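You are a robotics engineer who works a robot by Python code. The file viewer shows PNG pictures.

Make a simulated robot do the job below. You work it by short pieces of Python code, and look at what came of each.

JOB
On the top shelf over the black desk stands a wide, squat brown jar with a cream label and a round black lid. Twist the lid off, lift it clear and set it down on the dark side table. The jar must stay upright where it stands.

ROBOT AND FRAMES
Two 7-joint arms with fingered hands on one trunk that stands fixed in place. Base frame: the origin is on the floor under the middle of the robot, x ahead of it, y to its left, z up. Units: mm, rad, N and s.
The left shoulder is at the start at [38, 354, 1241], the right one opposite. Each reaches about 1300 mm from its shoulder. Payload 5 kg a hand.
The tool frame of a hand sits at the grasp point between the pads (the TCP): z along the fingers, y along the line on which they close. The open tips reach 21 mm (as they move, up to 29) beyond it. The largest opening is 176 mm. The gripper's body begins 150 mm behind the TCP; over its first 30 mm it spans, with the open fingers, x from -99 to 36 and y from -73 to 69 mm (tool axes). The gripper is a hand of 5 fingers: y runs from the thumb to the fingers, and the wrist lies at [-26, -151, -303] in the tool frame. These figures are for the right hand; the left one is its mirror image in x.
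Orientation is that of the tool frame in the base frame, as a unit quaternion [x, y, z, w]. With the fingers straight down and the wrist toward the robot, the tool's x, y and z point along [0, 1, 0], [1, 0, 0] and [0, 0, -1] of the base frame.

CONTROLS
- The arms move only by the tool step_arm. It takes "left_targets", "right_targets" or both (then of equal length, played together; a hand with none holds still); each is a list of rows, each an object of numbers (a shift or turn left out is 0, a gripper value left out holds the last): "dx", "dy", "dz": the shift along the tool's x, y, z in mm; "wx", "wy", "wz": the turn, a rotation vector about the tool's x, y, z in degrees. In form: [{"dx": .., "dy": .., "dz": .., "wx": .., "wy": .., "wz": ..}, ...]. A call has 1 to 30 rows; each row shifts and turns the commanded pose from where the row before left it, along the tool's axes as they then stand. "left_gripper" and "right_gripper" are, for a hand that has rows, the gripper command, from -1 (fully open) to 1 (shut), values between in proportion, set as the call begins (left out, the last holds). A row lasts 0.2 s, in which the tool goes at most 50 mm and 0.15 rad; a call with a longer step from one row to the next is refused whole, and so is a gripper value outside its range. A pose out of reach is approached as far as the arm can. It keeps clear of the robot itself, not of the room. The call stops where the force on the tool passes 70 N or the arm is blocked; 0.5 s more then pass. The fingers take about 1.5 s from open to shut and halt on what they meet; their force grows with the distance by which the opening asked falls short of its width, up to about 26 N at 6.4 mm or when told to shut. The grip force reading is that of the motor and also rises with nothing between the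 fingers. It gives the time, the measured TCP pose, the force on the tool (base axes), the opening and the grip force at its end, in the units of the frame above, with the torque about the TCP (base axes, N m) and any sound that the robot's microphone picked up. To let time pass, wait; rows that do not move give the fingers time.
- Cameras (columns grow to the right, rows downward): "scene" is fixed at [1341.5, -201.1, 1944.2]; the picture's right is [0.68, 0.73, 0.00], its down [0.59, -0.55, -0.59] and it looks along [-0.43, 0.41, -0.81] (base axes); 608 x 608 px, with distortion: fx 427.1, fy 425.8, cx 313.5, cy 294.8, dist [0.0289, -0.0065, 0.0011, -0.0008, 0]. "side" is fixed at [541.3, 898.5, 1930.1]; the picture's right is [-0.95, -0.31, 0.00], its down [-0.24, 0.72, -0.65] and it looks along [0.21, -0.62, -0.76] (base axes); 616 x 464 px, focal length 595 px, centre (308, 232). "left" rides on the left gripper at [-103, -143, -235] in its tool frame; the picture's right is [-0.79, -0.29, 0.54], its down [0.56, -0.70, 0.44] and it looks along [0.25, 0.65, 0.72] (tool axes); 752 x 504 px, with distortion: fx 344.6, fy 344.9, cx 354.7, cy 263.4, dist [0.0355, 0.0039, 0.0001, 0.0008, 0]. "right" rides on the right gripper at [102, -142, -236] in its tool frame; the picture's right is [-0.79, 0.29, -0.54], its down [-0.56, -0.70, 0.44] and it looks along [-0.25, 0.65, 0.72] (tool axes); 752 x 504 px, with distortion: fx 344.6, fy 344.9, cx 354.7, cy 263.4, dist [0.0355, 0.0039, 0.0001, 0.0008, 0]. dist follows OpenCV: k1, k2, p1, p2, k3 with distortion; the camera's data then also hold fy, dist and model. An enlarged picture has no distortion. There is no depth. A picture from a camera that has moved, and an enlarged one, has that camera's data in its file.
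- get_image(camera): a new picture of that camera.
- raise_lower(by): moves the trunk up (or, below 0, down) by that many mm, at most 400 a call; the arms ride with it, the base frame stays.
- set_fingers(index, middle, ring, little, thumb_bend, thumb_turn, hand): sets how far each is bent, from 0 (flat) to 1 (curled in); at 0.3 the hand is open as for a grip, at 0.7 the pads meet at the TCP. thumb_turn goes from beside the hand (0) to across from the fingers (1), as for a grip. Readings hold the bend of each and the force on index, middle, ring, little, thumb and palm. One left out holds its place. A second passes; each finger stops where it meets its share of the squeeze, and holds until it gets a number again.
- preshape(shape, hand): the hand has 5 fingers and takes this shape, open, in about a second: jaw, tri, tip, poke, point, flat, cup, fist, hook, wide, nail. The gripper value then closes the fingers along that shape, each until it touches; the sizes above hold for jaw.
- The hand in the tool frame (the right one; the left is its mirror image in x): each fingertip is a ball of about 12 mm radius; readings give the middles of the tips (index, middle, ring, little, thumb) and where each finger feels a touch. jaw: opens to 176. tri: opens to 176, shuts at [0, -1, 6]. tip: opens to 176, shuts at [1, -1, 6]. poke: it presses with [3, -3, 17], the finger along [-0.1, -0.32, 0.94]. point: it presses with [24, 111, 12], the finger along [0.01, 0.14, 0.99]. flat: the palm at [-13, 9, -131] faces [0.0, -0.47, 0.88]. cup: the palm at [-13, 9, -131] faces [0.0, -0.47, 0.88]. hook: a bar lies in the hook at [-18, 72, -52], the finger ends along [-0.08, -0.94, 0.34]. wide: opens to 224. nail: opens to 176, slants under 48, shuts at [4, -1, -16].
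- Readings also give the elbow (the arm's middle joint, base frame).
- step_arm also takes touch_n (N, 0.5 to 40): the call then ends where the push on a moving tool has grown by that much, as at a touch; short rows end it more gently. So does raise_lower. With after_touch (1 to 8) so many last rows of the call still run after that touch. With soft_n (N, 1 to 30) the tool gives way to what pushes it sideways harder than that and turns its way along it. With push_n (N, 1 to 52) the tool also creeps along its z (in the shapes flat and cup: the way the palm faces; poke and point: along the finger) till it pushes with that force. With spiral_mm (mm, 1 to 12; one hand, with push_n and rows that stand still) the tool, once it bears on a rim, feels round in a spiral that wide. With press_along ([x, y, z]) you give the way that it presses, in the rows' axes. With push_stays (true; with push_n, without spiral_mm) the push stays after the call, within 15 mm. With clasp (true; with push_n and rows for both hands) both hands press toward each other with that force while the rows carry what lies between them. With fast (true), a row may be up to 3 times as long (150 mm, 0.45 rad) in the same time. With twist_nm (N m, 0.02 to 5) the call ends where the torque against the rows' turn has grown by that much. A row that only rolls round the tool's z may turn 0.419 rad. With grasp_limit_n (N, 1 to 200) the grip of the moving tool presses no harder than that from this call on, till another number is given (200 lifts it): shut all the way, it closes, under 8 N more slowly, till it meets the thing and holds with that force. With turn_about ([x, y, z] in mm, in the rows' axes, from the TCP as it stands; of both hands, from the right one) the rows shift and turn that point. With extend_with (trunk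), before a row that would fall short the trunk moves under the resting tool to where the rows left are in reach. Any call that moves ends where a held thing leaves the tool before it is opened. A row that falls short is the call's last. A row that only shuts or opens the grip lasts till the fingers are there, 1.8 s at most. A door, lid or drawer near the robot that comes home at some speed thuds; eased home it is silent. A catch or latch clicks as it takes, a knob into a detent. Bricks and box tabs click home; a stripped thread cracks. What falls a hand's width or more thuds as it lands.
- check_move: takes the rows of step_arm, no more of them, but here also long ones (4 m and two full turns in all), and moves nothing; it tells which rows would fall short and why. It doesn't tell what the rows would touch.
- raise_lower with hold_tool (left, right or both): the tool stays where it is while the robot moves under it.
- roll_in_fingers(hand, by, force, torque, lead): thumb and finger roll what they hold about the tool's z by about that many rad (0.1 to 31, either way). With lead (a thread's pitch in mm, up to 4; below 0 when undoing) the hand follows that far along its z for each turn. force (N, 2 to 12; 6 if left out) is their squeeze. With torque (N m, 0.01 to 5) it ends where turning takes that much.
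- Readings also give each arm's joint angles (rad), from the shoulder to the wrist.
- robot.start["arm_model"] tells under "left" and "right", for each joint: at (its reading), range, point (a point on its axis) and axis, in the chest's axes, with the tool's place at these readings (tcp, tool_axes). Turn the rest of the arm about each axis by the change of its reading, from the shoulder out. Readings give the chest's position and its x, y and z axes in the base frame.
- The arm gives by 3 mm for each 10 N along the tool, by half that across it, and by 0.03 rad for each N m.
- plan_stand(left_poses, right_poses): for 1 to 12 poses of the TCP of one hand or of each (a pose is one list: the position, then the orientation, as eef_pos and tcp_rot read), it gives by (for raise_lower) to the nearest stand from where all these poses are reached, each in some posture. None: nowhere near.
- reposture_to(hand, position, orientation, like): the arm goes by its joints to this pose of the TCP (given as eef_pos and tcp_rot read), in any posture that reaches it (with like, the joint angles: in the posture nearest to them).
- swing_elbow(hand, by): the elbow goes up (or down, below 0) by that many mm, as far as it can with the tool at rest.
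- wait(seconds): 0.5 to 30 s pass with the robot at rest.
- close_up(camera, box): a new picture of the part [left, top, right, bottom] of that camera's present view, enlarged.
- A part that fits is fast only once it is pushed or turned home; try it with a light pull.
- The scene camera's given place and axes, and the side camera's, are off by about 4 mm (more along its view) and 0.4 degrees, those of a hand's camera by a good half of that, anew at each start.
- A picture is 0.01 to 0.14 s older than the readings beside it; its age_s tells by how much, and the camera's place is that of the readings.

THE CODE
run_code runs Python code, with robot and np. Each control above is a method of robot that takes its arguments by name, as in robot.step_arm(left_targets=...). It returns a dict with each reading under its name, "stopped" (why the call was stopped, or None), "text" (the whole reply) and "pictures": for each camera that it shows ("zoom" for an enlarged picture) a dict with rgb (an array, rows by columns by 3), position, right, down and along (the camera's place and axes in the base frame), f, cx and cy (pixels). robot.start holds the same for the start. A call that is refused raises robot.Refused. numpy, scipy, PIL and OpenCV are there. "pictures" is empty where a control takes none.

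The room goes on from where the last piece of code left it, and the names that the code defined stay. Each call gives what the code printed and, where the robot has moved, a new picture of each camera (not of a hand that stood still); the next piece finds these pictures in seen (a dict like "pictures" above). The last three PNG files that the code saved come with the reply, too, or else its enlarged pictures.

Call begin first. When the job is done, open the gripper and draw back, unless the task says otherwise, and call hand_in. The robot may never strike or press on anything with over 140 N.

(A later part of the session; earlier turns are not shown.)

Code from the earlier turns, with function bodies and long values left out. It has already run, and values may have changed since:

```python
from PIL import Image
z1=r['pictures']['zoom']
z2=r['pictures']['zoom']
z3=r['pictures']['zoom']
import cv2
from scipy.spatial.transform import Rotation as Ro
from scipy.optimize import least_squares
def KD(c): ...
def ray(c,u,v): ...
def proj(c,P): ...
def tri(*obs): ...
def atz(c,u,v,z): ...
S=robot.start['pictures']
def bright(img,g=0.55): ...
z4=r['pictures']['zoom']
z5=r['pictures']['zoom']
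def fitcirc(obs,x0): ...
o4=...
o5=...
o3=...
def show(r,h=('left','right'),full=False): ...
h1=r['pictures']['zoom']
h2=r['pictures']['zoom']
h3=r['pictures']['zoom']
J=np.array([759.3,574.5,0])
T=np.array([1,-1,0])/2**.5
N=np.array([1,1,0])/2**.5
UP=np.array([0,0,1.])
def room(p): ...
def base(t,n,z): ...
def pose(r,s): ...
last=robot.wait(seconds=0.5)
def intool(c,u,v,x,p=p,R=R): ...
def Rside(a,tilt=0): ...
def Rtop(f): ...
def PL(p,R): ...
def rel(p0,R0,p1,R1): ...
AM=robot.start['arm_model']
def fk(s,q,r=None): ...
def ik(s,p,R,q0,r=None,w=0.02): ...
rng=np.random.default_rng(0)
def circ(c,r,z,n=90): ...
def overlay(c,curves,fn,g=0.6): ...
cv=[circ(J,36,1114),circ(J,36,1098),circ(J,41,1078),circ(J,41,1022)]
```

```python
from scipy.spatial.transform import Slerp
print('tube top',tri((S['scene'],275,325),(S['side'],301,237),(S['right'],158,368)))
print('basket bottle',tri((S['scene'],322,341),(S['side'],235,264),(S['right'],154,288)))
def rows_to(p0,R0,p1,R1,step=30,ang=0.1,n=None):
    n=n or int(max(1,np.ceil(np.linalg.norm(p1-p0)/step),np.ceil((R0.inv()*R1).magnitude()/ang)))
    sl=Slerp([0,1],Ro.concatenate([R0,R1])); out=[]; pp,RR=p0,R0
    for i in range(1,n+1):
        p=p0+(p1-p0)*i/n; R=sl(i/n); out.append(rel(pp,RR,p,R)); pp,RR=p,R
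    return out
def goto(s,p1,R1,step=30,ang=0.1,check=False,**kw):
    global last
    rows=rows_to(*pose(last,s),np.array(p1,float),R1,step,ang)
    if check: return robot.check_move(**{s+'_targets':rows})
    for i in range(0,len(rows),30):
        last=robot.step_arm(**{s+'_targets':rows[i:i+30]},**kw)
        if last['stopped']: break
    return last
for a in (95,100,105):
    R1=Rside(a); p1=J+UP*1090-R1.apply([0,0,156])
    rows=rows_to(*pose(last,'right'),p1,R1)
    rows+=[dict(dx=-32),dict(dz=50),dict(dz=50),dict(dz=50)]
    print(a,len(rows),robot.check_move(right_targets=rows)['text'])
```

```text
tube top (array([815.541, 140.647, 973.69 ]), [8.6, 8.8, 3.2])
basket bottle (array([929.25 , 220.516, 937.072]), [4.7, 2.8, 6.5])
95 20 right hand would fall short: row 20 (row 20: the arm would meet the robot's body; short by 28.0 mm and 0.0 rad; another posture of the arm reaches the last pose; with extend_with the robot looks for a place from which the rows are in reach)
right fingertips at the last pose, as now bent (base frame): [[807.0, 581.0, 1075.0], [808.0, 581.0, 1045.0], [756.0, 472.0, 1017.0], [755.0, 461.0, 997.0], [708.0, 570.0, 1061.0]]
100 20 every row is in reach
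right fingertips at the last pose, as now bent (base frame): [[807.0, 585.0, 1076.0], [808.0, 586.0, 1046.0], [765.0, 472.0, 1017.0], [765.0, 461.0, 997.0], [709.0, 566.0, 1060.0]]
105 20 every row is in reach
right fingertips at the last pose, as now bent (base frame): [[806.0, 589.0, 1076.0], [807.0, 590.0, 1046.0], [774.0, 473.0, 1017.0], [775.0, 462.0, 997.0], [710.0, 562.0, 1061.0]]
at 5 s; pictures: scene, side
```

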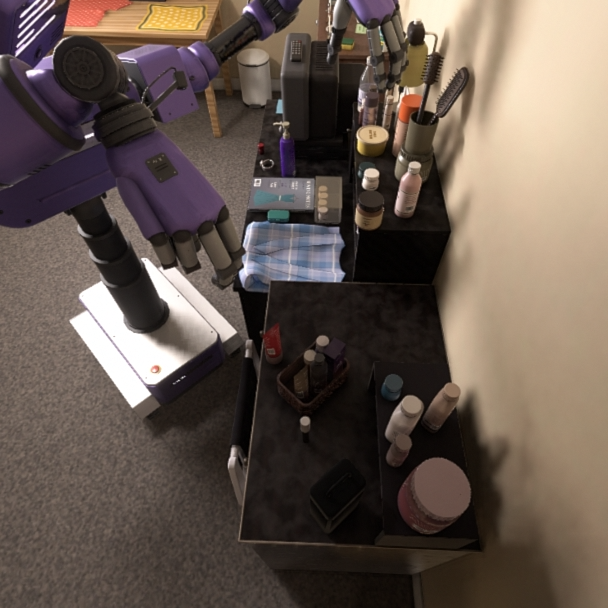

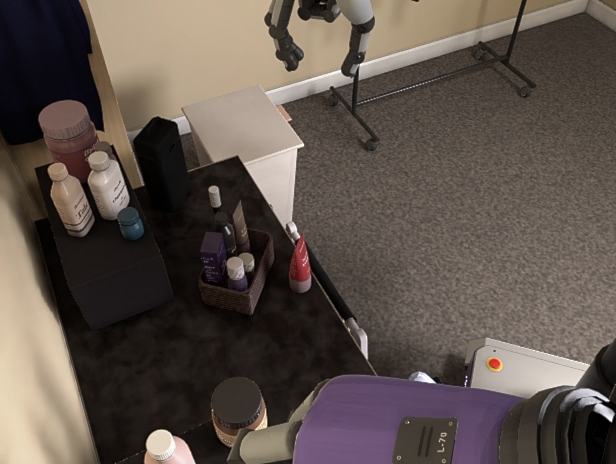

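```python
RH=Rside(102)
p1=J+UP*1130-RH.apply([0,0,156])
rows=rows_to(*pose(last,'right'),p1,RH)
print(robot.check_move(right_targets=rows+[dict(dx=-36,dz=30),dict(dx=-36,dz=30),dict(dz=45),dict(dz=45)])['text'])
r=goto('right',p1,RH,right_gripper=-0.4); show(r,full=True); print(p1,r['chest position'])
```

```text
every row is in reach
right fingertips at the last pose, as now bent (base frame): [[806.0, 587.0, 1075.0], [807.0, 587.0, 1045.0], [768.0, 473.0, 1017.0], [769.0, 462.0, 997.0], [709.0, 564.0, 1060.0]]
t 8.5 stopped None
left {'eef_pos': [539.9, 721.4, 1356.6], 'tcp_rot': [0.707, 0.707, 0.0, 0.0], 'force': [0.9, 0.3, 0.1], 'torque': [-0.09, 0.05, -0.05], 'finger_gap': 175.5, 'grip_force': 0.1, 'finger forces': [0.0, 0.0, 0.0, 0.0, 0.0, 0.0], 'bend': [0.3, 0.3, 0.3, 0.3, 0.3, 0.97], 'fingertips': [[-10.5, 100.4, 5.4], [19.2, 100.1, 7.3], [47.7, 101.5, -0.3], [74.5, 97.4, -31.7], [0.9, -101.3, 4.4]], 'joint angles': [0.379, 1.761, 0.471, 1.772, 1.768, -1.648, 0.284], 'elbow': [35.5, 839.5, 1352.5]}
right {'eef_pos': [790.5, 423.1, 1133.0], 'tcp_rot': [-0.438, -0.552, -0.444, 0.553], 'force': [2.5, -1.7, 1.0], 'torque': [-0.31, -0.07, 0.04], 'finger_gap': 123.3, 'grip_force': 0.0, 'finger forces': [0.0, 0.0, 0.0, 0.0, 0.0, 0.1], 'bend': [0.42, 0.42, 0.95, 0.96, 0.42, 0.99], 'fingertips': [[14.9, 73.2, 7.0], [-15.6, 74.3, 7.1], [-44.0, -11.4, -97.1], [-63.2, -13.8, -107.9], [-0.2, -76.0, 4.8]], 'joint angles': [1.166, -0.021, -1.166, 1.314, -2.239, 0.22, -1.499], 'elbow': [487.9, -308.7, 1028.0]}
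[ 791.734  421.909 1130.   ] [35.5, 0.3, 1241.4]
at 8 s; pictures: scene, right, side
```

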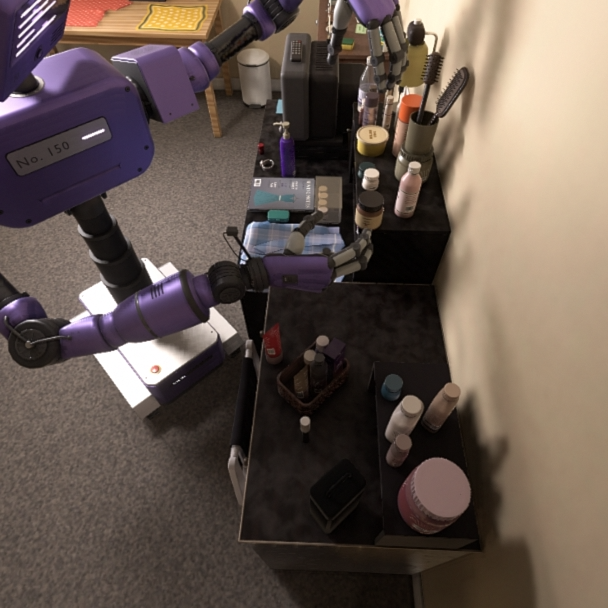

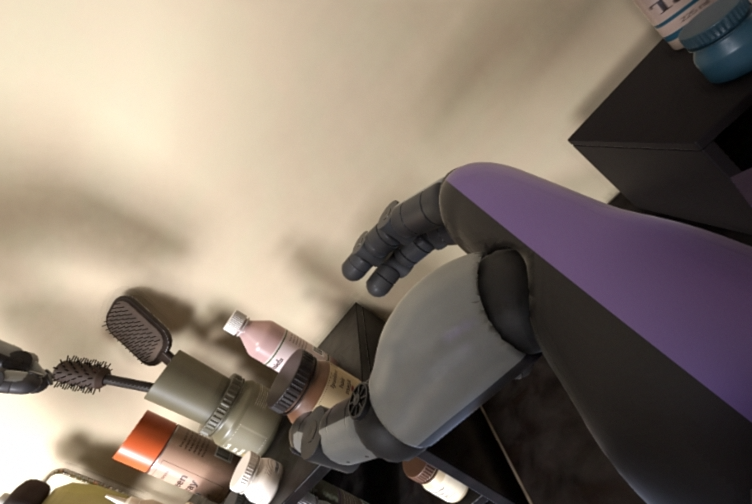

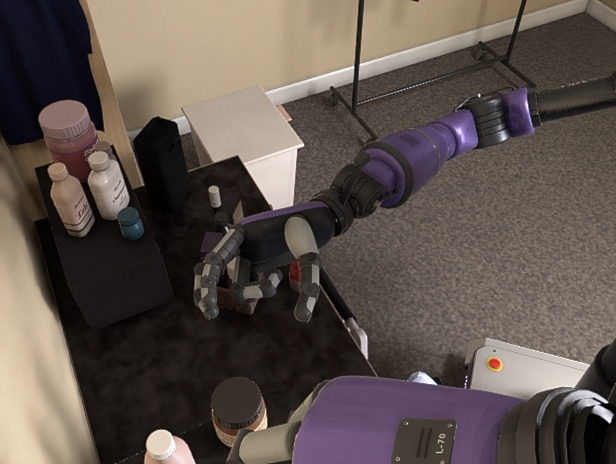

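```python
def tips(r,s):
    p,R=pose(r,s); return p+R.apply(np.array(r[s+'_fingertips']))
def zoom(cam,box,fn,curves=(),balls=(),g=0.6):
    c=robot.close_up(camera=cam,box=[int(b) for b in box])['pictures']['zoom']
    im=bright(c['rgb'],g).copy()
    for P in curves:
        for u,v in proj(c,P):
            if abs(u)<5000 and abs(v)<5000: cv2.circle(im,(int(round(u)),int(round(v))),1,(0,255,0),-1)
    for b in balls:
        u,v=proj(c,b)[0]; rr=12*c['f']/((b-c['position'])@c['along'])
        cv2.circle(im,(int(round(u)),int(round(v))),int(round(rr)),(255,0,0),1,cv2.LINE_AA)
    Image.fromarray(im).save(fn); return c
last=robot.wait(seconds=0.5); show(last,['right'])
cv=[circ(J,36,1114,50),circ(J,36,1098,50),circ(J,39.5,1078,50),circ(J,39.5,1030,50)]
za=zoom('right',[210,300,400,470],'a.png',cv)
zb=zoom('scene',[290,180,400,290],'b.png',cv,tips(last,'right'))
zc=zoom('side',[150,230,380,460],'c.png',cv,tips(last,'right'))
```

```text
t 9.0 stopped None
right {'eef_pos': [792.1, 421.5, 1132.6], 'tcp_rot': [-0.444, -0.548, -0.446, 0.551], 'force': [0.9, 0.0, 0.7], 'torque': [-0.03, 0.02, 0.02], 'finger_gap': 123.3, 'grip_force': 0.1, 'finger forces': [0.0, 0.0, 0.0, 0.0, 0.0, 0.0]}
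at 9 s; pictures: scene, side, a.png, b.png, c.png
```

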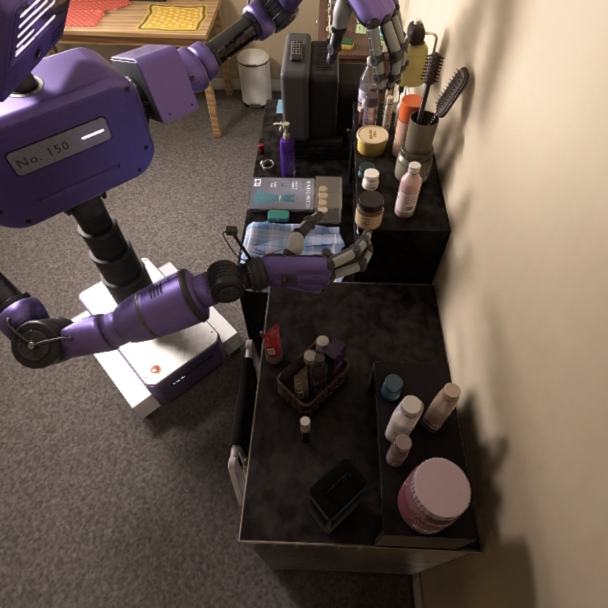

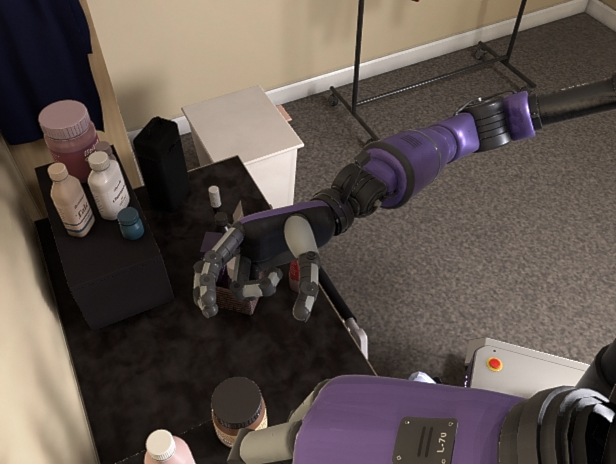

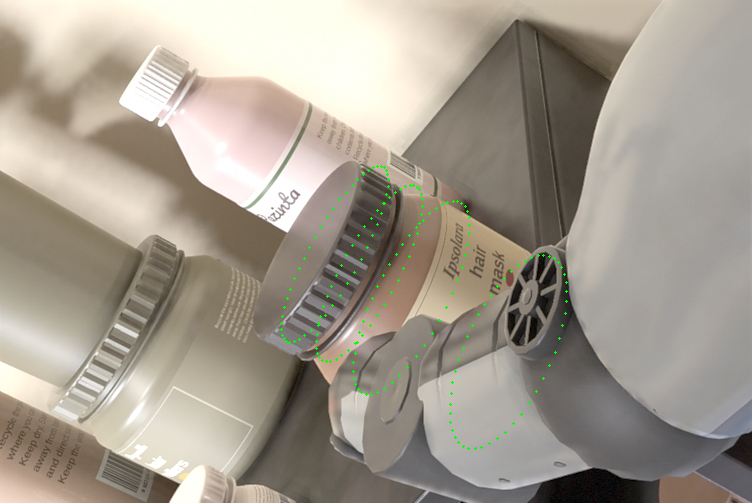

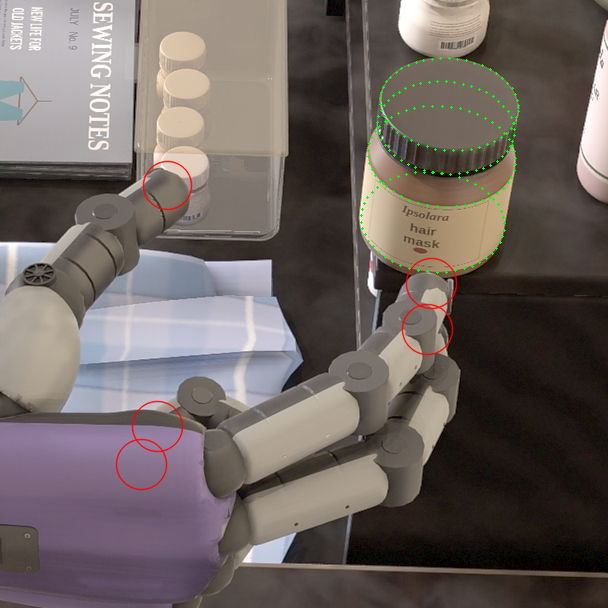

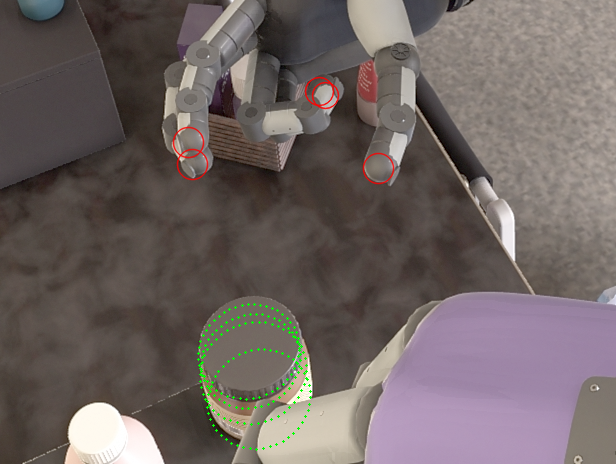

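```python
oa=[(357,161),(335,167),(305,200),(275,252),(257,300),(255,328),(268,339),(295,315),(325,270),(350,215),(360,182)]
def fitc2(obs,x0):
    def res(x):
        out=[]
        for c,pts in obs:
            C=circ(x[:2],x[3],x[2],720); Q=proj(c,C); sc=((np.r_[x[:3]]-c['position'])@c['along'])/c['f']
            for p in pts: out.append(np.min(np.linalg.norm(Q-np.array(p),axis=1))*sc)
        return out
    s=least_squares(res,x0,diff_step=1e-4);return s.x,round(float(np.sqrt(np.mean(s.fun**2))),2)
x0=[759,572,1118,36]
print('all',fitc2([(z4,o4),(z5,o5),(z3,o3),(za,oa)],x0))
print('scene side',fitc2([(z4,o4),(z3,o3)],x0))
print('scene side right',fitc2([(z4,o4),(z3,o3),(za,oa)],x0))
print('side right',fitc2([(z3,o3),(za,oa)],x0))
print('scene right',fitc2([(z4,o4),(za,oa)],x0))
print('left right',fitc2([(z5,o5),(za,oa)],x0))
print('pink cap',tri((z1,384,262),(z3,107,386),(za,139,75)))
print('shelf corner back',tri((z1,531,536),(za,519,20)))
print('round brush top',tri((h3,415,190),(seen['right'] if 'right' in seen else r['pictures']['right'],55,374)))
print('flat brush top',tri((h3,518,243),(r['pictures']['right'],113,301)))
```

```text
all (array([ 758.213,  573.515, 1120.655,   36.062]), 3.35)
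scene side (array([ 760.79 ,  570.669, 1117.805,   35.802]), 1.01)
scene side right (array([ 760.147,  571.167, 1122.326,   36.206]), 2.88)
side right (array([ 757.158,  572.986, 1125.172,   35.806]), 0.92)
scene right (array([ 762.287,  567.768, 1124.234,   36.941]), 3.21)
left right (array([ 753.137,  576.579, 1123.583,   36.073]), 1.45)
pink cap (array([ 804.456,  686.643, 1203.813]), [5.1, 0.1, 5.1])
shelf corner back (array([ 955.741,  726.901, 1025.336]), [6.4, 6.4])
round brush top (array([ 652.413,  917.634, 1373.711]), [3.1, 3.1])
Traceback (most recent call last):
  File "code13", line 21, in <module>
    print('flat brush top',tri((h3,518,243),(r['pictures']['right'],113,301)))
                                             ~~~~~~~~~~~~~^^^^^^^^^
KeyError: 'right'
at 9 s; pictures: none, as the robot has not moved
```

```python
J=np.array([758.3,572.5,0]); ZT=1121.
p1=J+UP*1068-RH.apply([0,0,96])
r=goto('right',p1,RH,step=15); last=robot.wait(seconds=0.5); show(last,['right'],full=True); print(p1)
def jarcv(n=50): return [circ(J,36,ZT,n),circ(J,36,ZT-16,n),circ(J,39.5,ZT-36,n),circ(J,39.5,ZT-84,n)]
za2=zoom('right',[200,290,400,490],'a.png',jarcv())
zb=zoom('scene',[290,170,400,280],'b.png',jarcv(),tips(last,'right'))
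zc=zoom('side',[150,260,380,460],'c.png',jarcv(),tips(last,'right'))
```

```text
t 11.8 stopped None
right {'eef_pos': [777.3, 478.8, 1067.8], 'tcp_rot': [0.444, 0.55, 0.446, -0.55], 'force': [-0.2, 0.3, 0.9], 'torque': [-0.01, -0.02, 0.05], 'finger_gap': 123.3, 'grip_force': 0.0, 'finger forces': [0.0, 0.1, 0.1, 0.0, 0.0, 0.0], 'bend': [0.42, 0.42, 0.95, 0.96, 0.42, 0.99], 'fingertips': [[14.9, 73.2, 7.0], [-15.6, 74.3, 7.1], [-44.0, -11.4, -97.1], [-63.2, -13.8, -107.9], [-0.2, -76.0, 4.8]], 'joint angles': [1.107, -0.129, -1.203, 1.182, -2.386, 0.145, -1.433], 'elbow': [465.7, -257.6, 1001.7]}
[ 778.26   478.598 1068.   ]
at 12 s; pictures: scene, right, side, a.png, b.png, c.png
```

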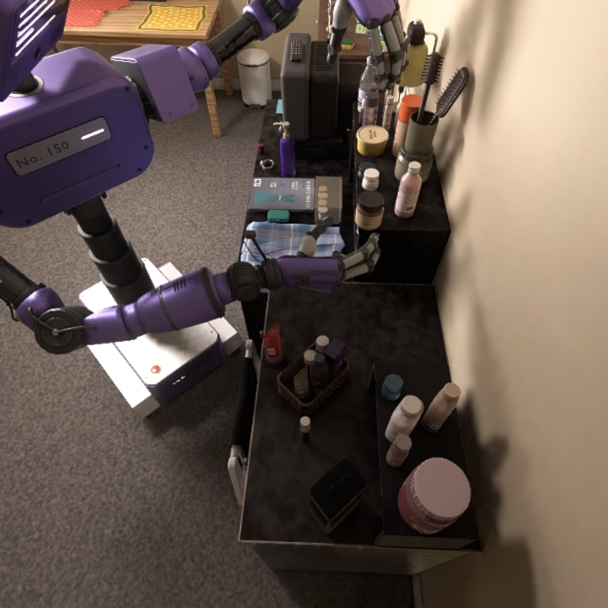

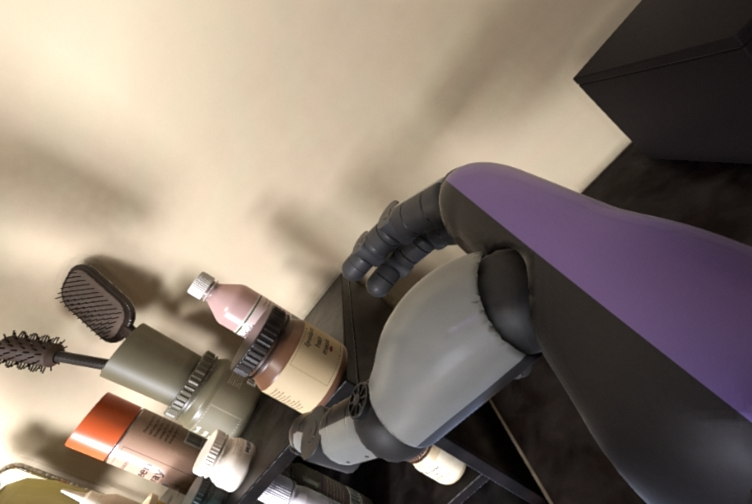

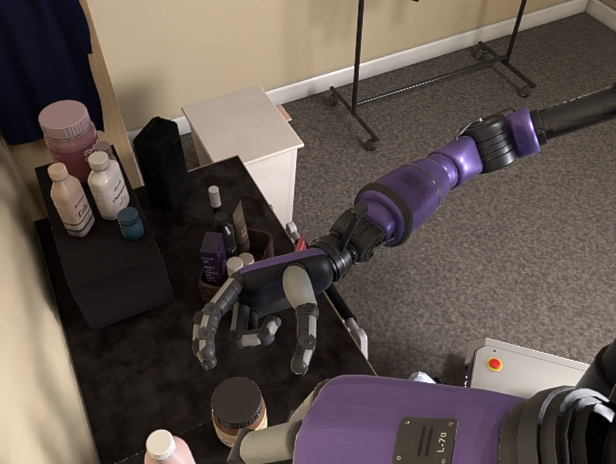

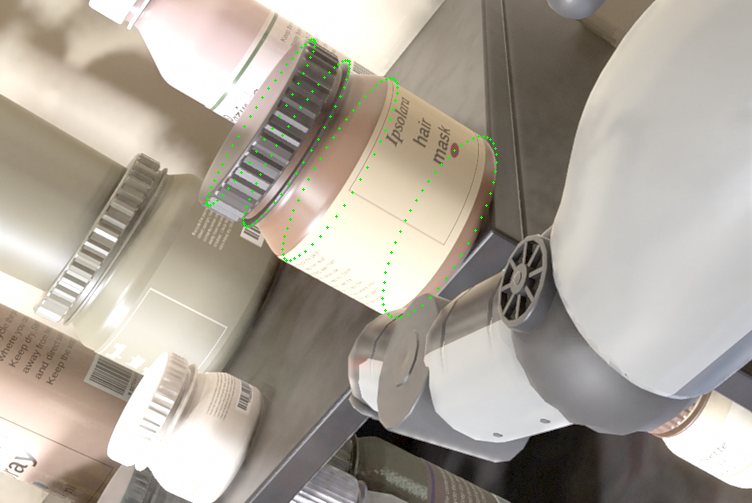

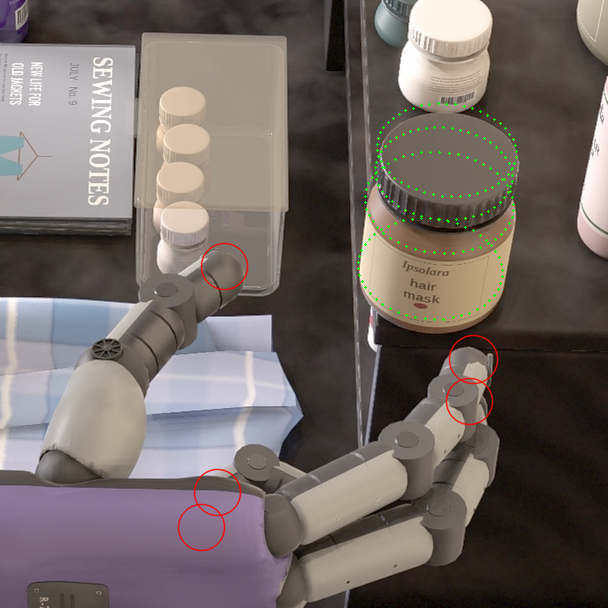

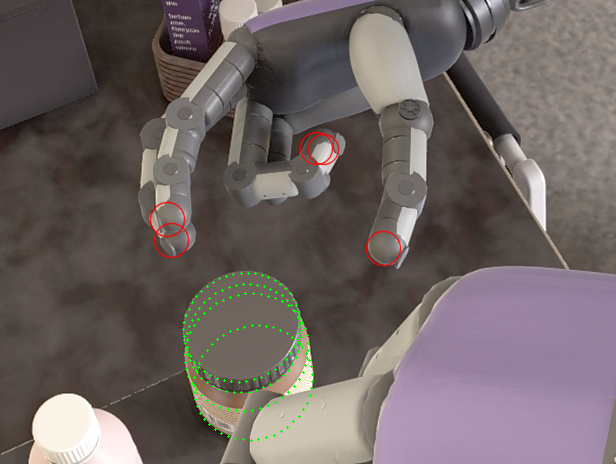

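```python
J=np.array([758.8,572.0,0]); ZT=1121.5
p1=J+UP*1064-RH.apply([0,-0.5,6])
r=goto('right',p1,RH,step=10,touch_n=3); print(r['stopped']); last=robot.wait(seconds=0.5); show(last,['right'],full=True); print(p1)
za2=zoom('right',[190,220,420,450],'a.png',jarcv())
zb=zoom('scene',[315,165,415,265],'b.png',jarcv(),tips(last,'right'))
zc=zoom('side',[150,314,350,464],'c.png',jarcv(),tips(last,'right'))
```

```text
None
t 17.1 stopped None
right {'eef_pos': [761.1, 567.4, 1063.0], 'tcp_rot': [-0.444, -0.55, -0.446, 0.55], 'force': [0.3, -0.9, -0.4], 'torque': [-0.1, -0.01, -0.04], 'finger_gap': 123.3, 'grip_force': 0.1, 'finger forces': [0.0, 0.0, 0.0, 0.1, 0.0, 0.1], 'bend': [0.42, 0.42, 0.95, 0.96, 0.42, 0.99], 'fingertips': [[14.9, 73.2, 7.0], [-15.6, 74.3, 7.1], [-44.0, -11.4, -97.1], [-63.2, -13.8, -107.9], [-0.2, -76.0, 4.8]], 'joint angles': [1.115, -0.312, -1.201, 0.972, -2.398, 0.101, -1.473], 'elbow': [445.7, -170.1, 1019.2]}
[ 760.537  566.235 1064.   ]
at 17 s; pictures: scene, right, side, a.png, b.png, c.png
```

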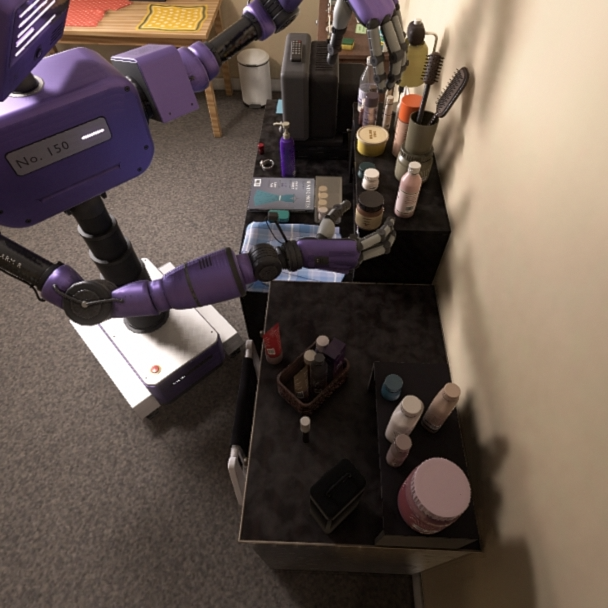

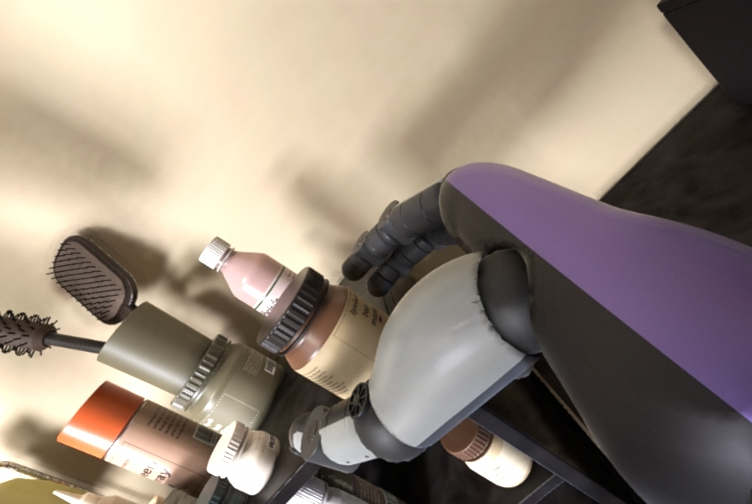

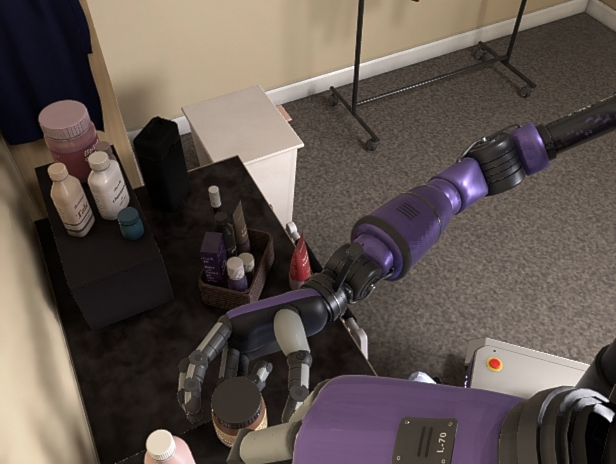

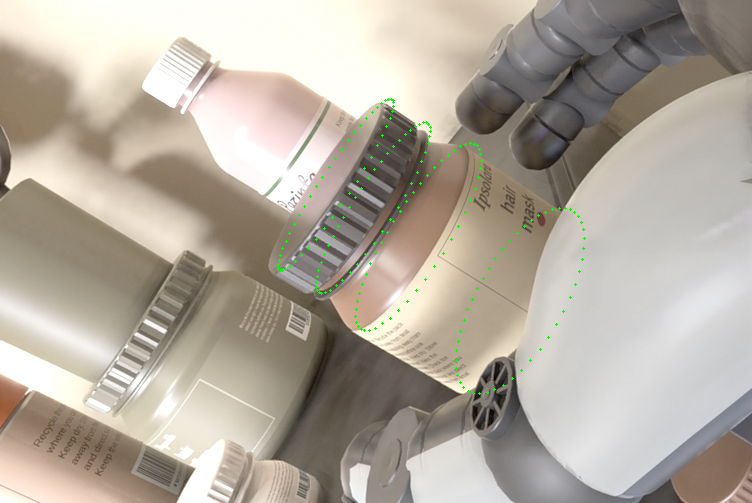

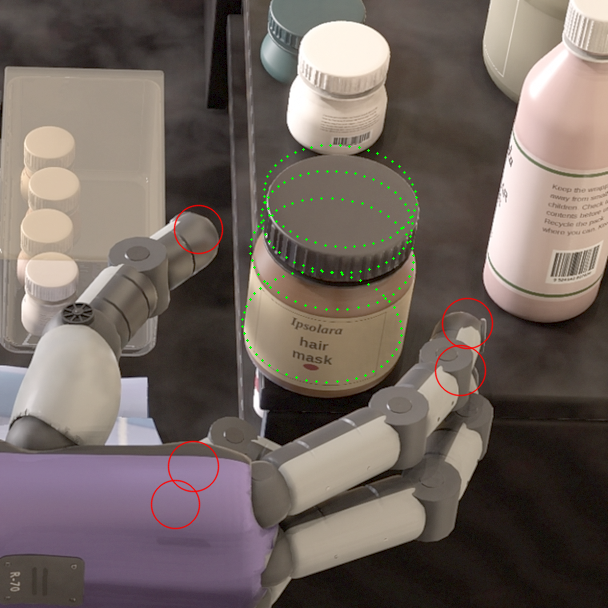

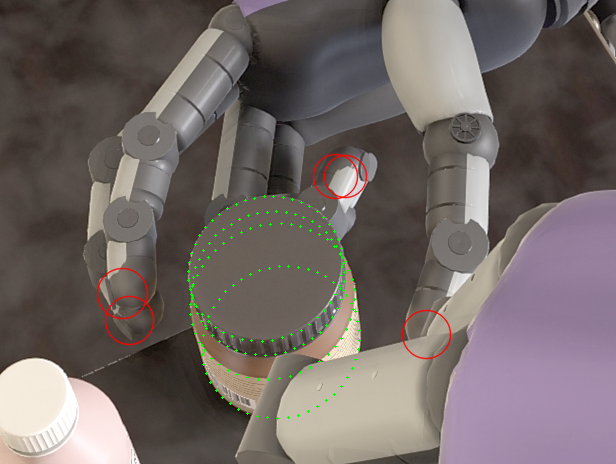

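```python
def g_of(gap): return float((87.4-gap)/89.8)
last=robot.step_arm(right_targets=[{}]*3,right_gripper=g_of(92)); show(last,['right'],full=True)
last=robot.step_arm(right_targets=[{}]*10,right_gripper=1,grasp_limit_n=4); print(last['text'])
za2=zoom('right',[190,220,420,450],'a.png',jarcv())
zb=zoom('scene',[315,165,415,265],'b.png',jarcv(),tips(last,'right'))
zc=zoom('side',[150,314,350,464],'c.png',jarcv(),tips(last,'right'))
```

```text
t 18.4 stopped None
right {'eef_pos': [761.2, 566.5, 1062.9], 'tcp_rot': [-0.444, -0.55, -0.446, 0.55], 'force': [0.5, 0.5, 0.2], 'torque': [0.06, -0.01, -0.04], 'finger_gap': 92.3, 'grip_force': 0.1, 'finger forces': [0.0, 0.0, 0.0, 0.0, 0.1, 0.1], 'bend': [0.49, 0.49, 0.95, 0.96, 0.49, 1.0], 'fingertips': [[14.9, 57.9, 7.5], [-15.1, 58.0, 7.1], [-44.0, -11.4, -97.1], [-64.0, -13.5, -107.6], [0.2, -59.8, 4.8]], 'joint angles': [1.117, -0.312, -1.201, 0.972, -2.396, 0.099, -1.473], 'elbow': [445.7, -170.1, 1019.2]}
time_s: 21.2
left_eef_pos: [539.9, 721.2, 1356.9]
left_tcp_rot: [0.707, 0.707, 0.001, 0.0]
left_force: [0.3, -0.2, -0.6]
left_mean force: [0.03, -0.03, 0.15]
left_torque: [-0.01, 0.0, -0.01]
left_finger_gap: 175.5
left_grip_force: 0.0
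left_shape: jaw
left_bend: [0.3, 0.3, 0.3, 0.3, 0.3, 0.97]
left_finger forces: [0.0, 0.1, 0.0, 0.0, 0.0, 0.1]
left_fingertips: [[-10.5, 100.4, 5.4], [19.2, 100.1, 7.3], [47.7, 101.5, -0.3], [74.5, 97.4, -31.7], [0.9, -101.3, 4.4]]
left_joint angles: [0.38, 1.758, 0.471, 1.773, 1.765, -1.649, 0.284]
left_elbow: [35.6, 845.7, 1354.7]
right_eef_pos: [761.4, 566.6, 1062.9]
right_tcp_rot: [-0.444, -0.55, -0.446, 0.55]
right_force: [0.3, 1.0, -0.3]
right_mean force: [0.11, 0.2, -0.11]
right_torque: [-0.02, -0.01, -0.01]
right_finger_gap: 72.3
right_grip_force: 3.9
right_shape: tri
right_bend: [0.54, 0.54, 1.0, 1.0, 0.53, 1.0]
right_finger forces: [2.4, 1.7, 0.1, 0.0, 4.0, 0.0]
right_fingertips: [[15.3, 46.7, 6.7], [-15.2, 46.8, 6.8], [-43.6, -9.3, -108.6], [-64.7, -11.6, -118.6], [-0.2, -51.6, 4.8]]
right_touch: [[16.7, 35.9, 5.5], [-15.1, 36.2, 5.7], -, -, [0.2, -39.6, 6.3]]
right_joint angles: [1.115, -0.312, -1.199, 0.972, -2.398, 0.101, -1.473]
right_elbow: [445.7, -170.1, 1019.2]
right joints allow a turn about the tool's z of: [1.047, -0.524]
trunk travel left (down, up): [-400.0, 401.0]
chest position: [36.3, 0.7, 1242.9]
chest axes: [[0.9965, 0.0, -0.0841], [0.0, 1.0, -0.0002], [0.0841, 0.0003, 0.9965]]
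at 21 s; pictures: scene, right, side, a.png, b.png, c.png
```

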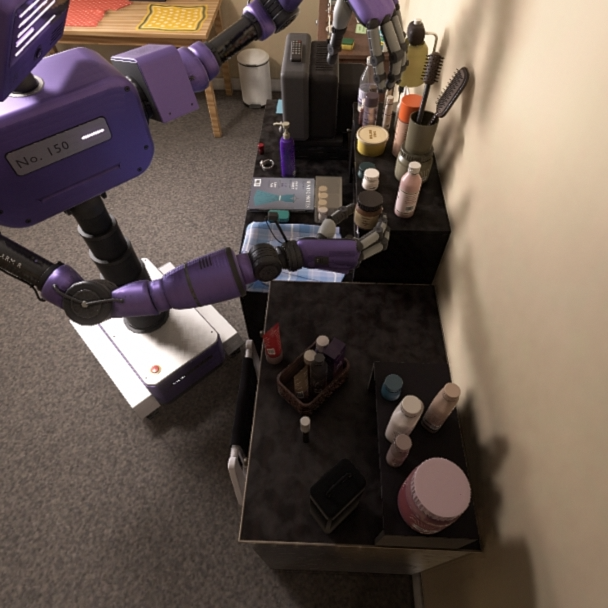

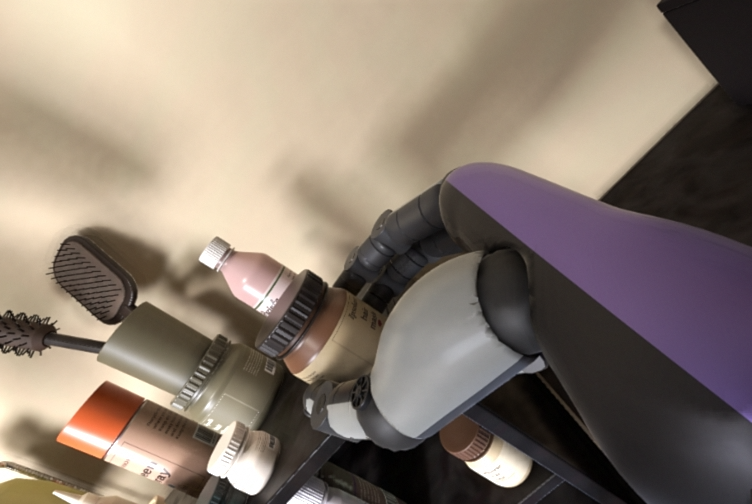

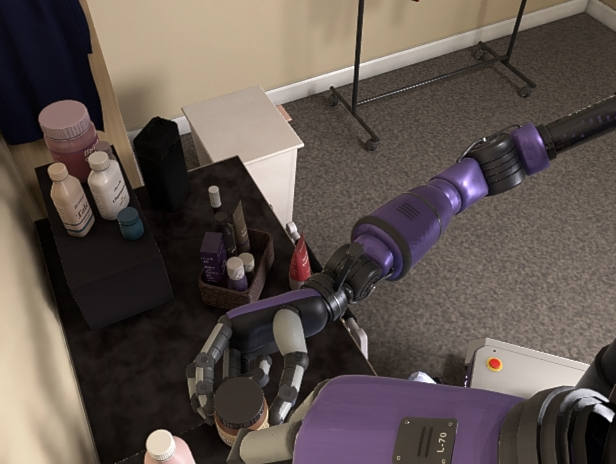

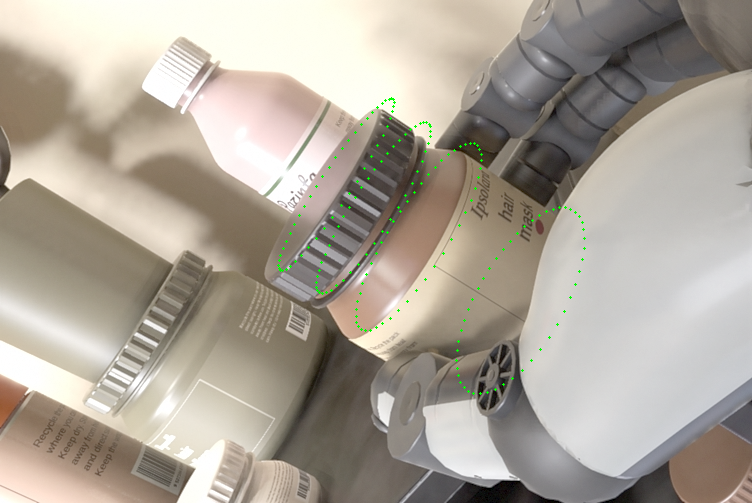

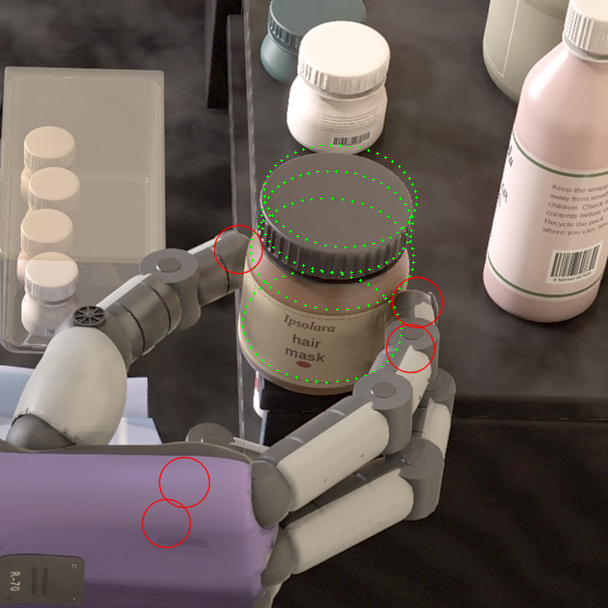

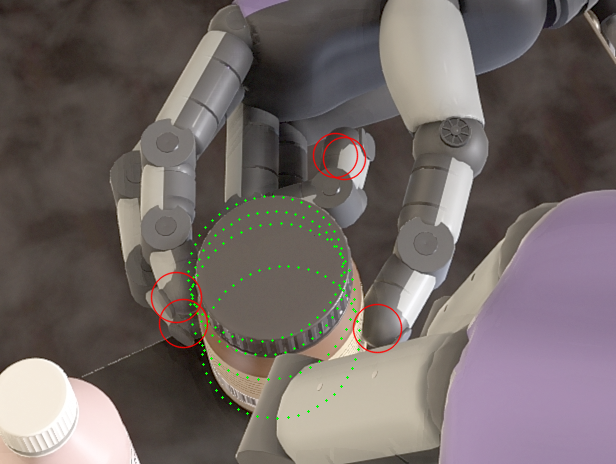

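```python
last=robot.step_arm(right_targets=[{}]*6,right_gripper=1,grasp_limit_n=200); show(last,['right'],full=True); print(last.get('right_touch'))
last=robot.preshape(shape='tri',hand='left'); show(last,['left'],full=True)
J=np.array([757.3,572.0,0])
for f in (-45,-30):
    rows=rows_to(*pose(last,'left'),J+UP*1290,Rtop(f))+[dict(dz=45)]*4+[dict(wz=-10)]*8
    print(f,robot.check_move(left_targets=rows)['text'])
    q,e=ik('left',J+UP*1110,Rtop(f),np.array(last['left_joint angles'])); print(q,e,[room(x).round() for x in fk('left',q)[2][3:]])
```

```text
t 22.5 stopped None
right {'eef_pos': [761.2, 566.5, 1063.1], 'tcp_rot': [-0.443, -0.549, -0.446, 0.551], 'force': [-0.7, 0.1, 0.3], 'torque': [0.0, 0.03, 0.02], 'finger_gap': 69.0, 'grip_force': 26.1, 'finger forces': [13.2, 11.2, 0.1, 0.1, 24.5, 0.1], 'bend': [0.55, 0.55, 1.0, 1.0, 0.55, 1.0], 'fingertips': [[15.3, 46.5, 6.9], [-15.7, 46.3, 5.9], [-43.8, -7.8, -114.4], [-64.9, -10.1, -123.3], [0.2, -50.1, 5.2]], 'joint angles': [1.117, -0.312, -1.203, 0.972, -2.396, 0.098, -1.471], 'elbow': [447.4, -168.6, 1021.1]}
[[14.8, 37.4, 6.0], [-15.8, 35.9, 6.6], None, None, [0.2, -38.6, 5.8]]
t 23.4 stopped None
left {'eef_pos': [539.4, 720.4, 1358.2], 'tcp_rot': [0.706, 0.708, 0.001, -0.001], 'force': [0.2, -0.4, 0.5], 'torque': [0.07, -0.03, 0.05], 'finger_gap': 174.1, 'grip_force': 0.1, 'finger forces': [0.0, 0.1, 0.0, 0.1, 0.0, 0.0], 'bend': [0.31, 0.3, 0.94, 0.93, 0.31, 0.97], 'fingertips': [[-15.0, 99.1, 5.3], [15.0, 100.5, 7.7], [43.4, -12.7, -92.9], [65.1, -15.6, -100.6], [0.9, -101.3, 4.4]], 'joint angles': [0.38, 1.759, 0.471, 1.775, 1.765, -1.649, 0.288], 'elbow': [34.1, 843.2, 1356.1]}
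-45 every row is in reach
left fingertips at the last pose, as now bent (base frame): [[845.0, 616.0, 1104.0], [829.0, 642.0, 1103.0], [719.0, 601.0, 1203.0], [706.0, 616.0, 1210.0], [672.0, 514.0, 1106.0]]
[-0.639  2.028  0.737  1.55   2.266 -0.999 -0.612] 0.0004153640400375269 [array([-538., -227., 1408.]), array([-425., -125., 1418.]), array([-151.,   26., 1413.]), array([-118.,   26., 1369.])]
-30 every row is in reach
left fingertips at the last pose, as now bent (base frame): [[830.0, 638.0, 1104.0], [808.0, 658.0, 1102.0], [713.0, 591.0, 1202.0], [696.0, 602.0, 1209.0], [690.0, 495.0, 1106.0]]
[-0.531  2.015  0.641  1.667  2.065 -0.895 -0.223] 0.0003005080304634571 [array([-556., -239., 1419.]), array([-436., -146., 1426.]), array([-152.,  -14., 1413.]), array([-120.,   -5., 1369.])]
at 23 s; pictures: scene, right, side
```

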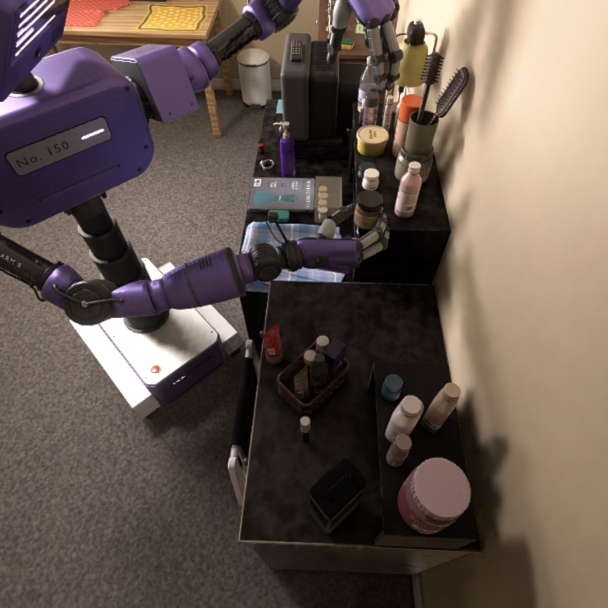

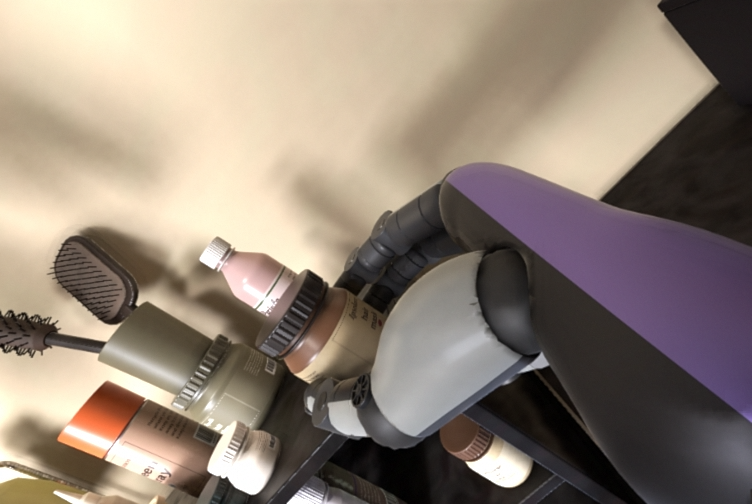

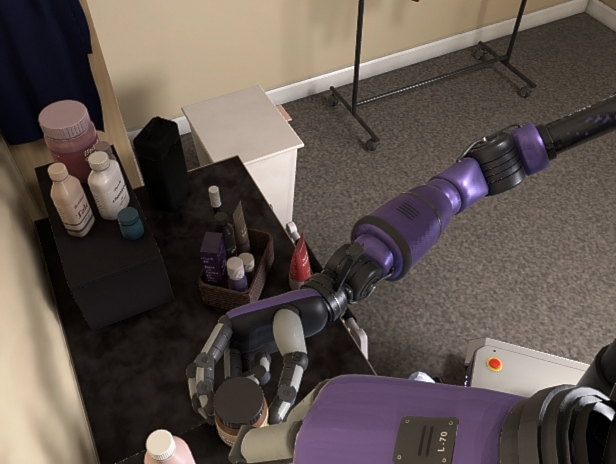

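```python
r=goto('left',J+UP*1280,Rtop(-40),step=20,ang=0.06,left_gripper=g_of(100)); last=robot.wait(seconds=0.5); show(last,full=True); print(last['chest position'])
def jarcv(n=50): return [circ(J,35,ZT,n),circ(J,35,ZT-15,n),circ(J,38.3,ZT-36,n),circ(J,38.3,ZT-84,n)]
c=robot.get_image(camera='left')['pictures']['left']; u,v=proj(c,J+UP*1100)[0]; print(u,v)
zl=zoom('left',[u-120,v-90,u+120,v+70],'a.png',jarcv())
zc=zoom('side',[100,239,400,464],'c.png',jarcv(),tips(last,'left'))
```

```text
t 27.9 stopped None
left {'eef_pos': [755.3, 572.0, 1280.6], 'tcp_rot': [0.907, 0.421, 0.001, 0.001], 'force': [-0.6, 0.6, -0.2], 'torque': [0.03, 0.01, -0.01], 'finger_gap': 100.1, 'grip_force': 0.1, 'finger forces': [0.1, 0.0, 0.0, 0.0, 0.1, 0.0], 'bend': [0.47, 0.47, 0.95, 0.96, 0.47, 1.0], 'fingertips': [[-14.0, 62.3, 7.9], [14.5, 61.0, 7.3], [44.2, -11.5, -97.1], [64.1, -13.4, -108.5], [0.0, -64.0, 4.3]], 'joint angles': [-0.407, 2.122, 0.719, 1.449, 2.328, -1.185, -0.483], 'elbow': [191.5, 766.1, 1481.4]}
right {'eef_pos': [761.3, 566.4, 1063.1], 'tcp_rot': [-0.444, -0.549, -0.446, 0.55], 'force': [0.1, 0.6, 0.6], 'torque': [-0.02, 0.0, -0.01], 'finger_gap': 68.8, 'grip_force': 25.6, 'finger forces': [12.9, 11.5, 0.0, 0.0, 24.7, 0.0], 'bend': [0.55, 0.55, 1.0, 1.0, 0.55, 1.0], 'fingertips': [[15.3, 46.5, 6.9], [-15.7, 46.3, 5.9], [-43.8, -7.8, -114.4], [-64.9, -10.1, -123.3], [0.2, -50.1, 5.2]], 'joint angles': [1.115, -0.312, -1.199, 0.972, -2.398, 0.099, -1.473], 'elbow': [444.7, -169.3, 1022.9]}
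[36.5, 0.6, 1242.9]
438.741811806298 380.2208329840496
at 28 s; pictures: scene, left, side, a.png, c.png
```

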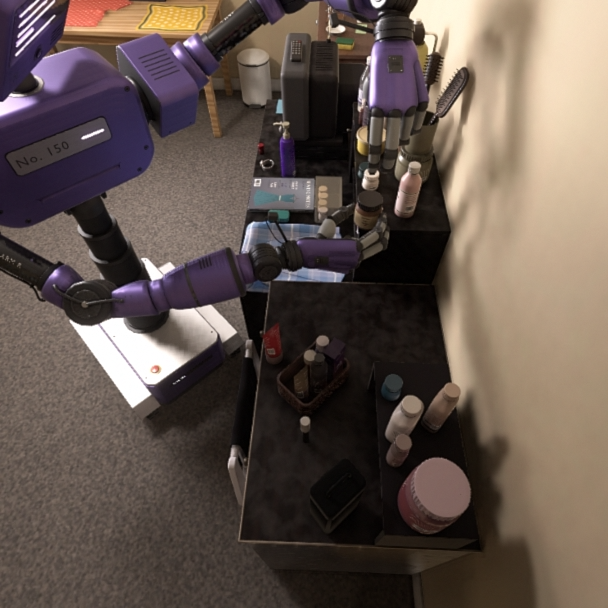

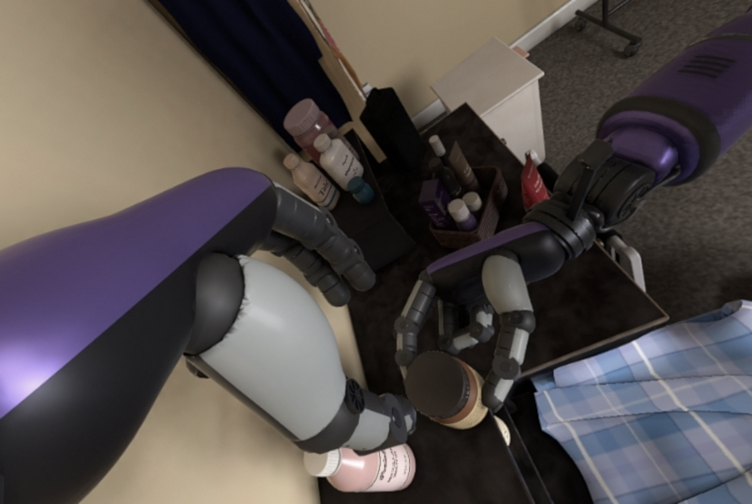

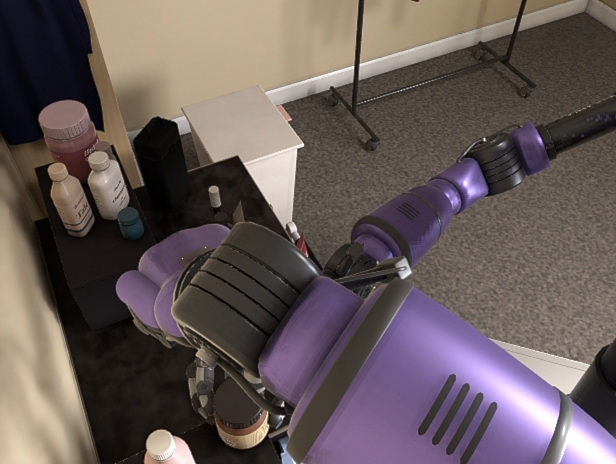

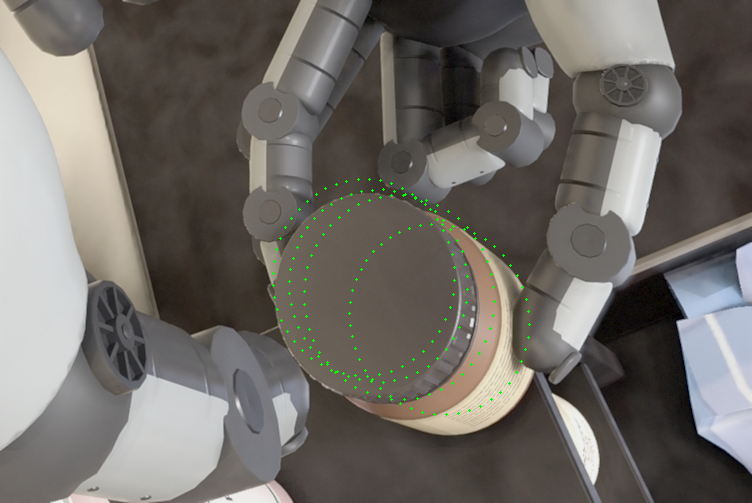

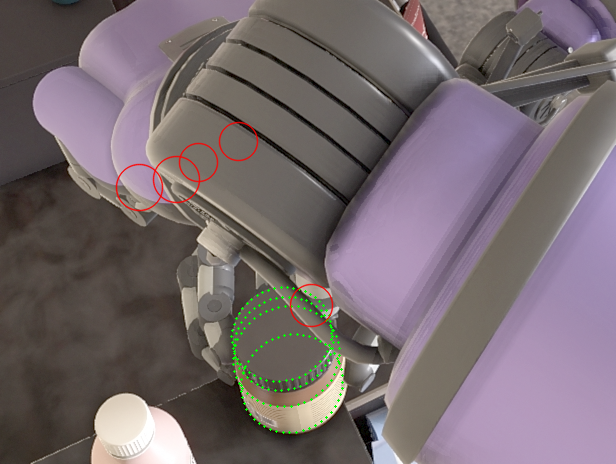

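```python
zl=zoom('left',[320,250,560,440],'a.png',jarcv(),list(tips(last,'right'))+list(tips(last,'left')))
zr=zoom('right',[190,220,420,450],'b.png',jarcv(),list(tips(last,'right')))
zb=zoom('scene',[315,140,425,250],'c.png',jarcv(),list(tips(last,'right'))+list(tips(last,'left')))
```

```text
at 28 s; pictures: a.png, b.png, c.png
```

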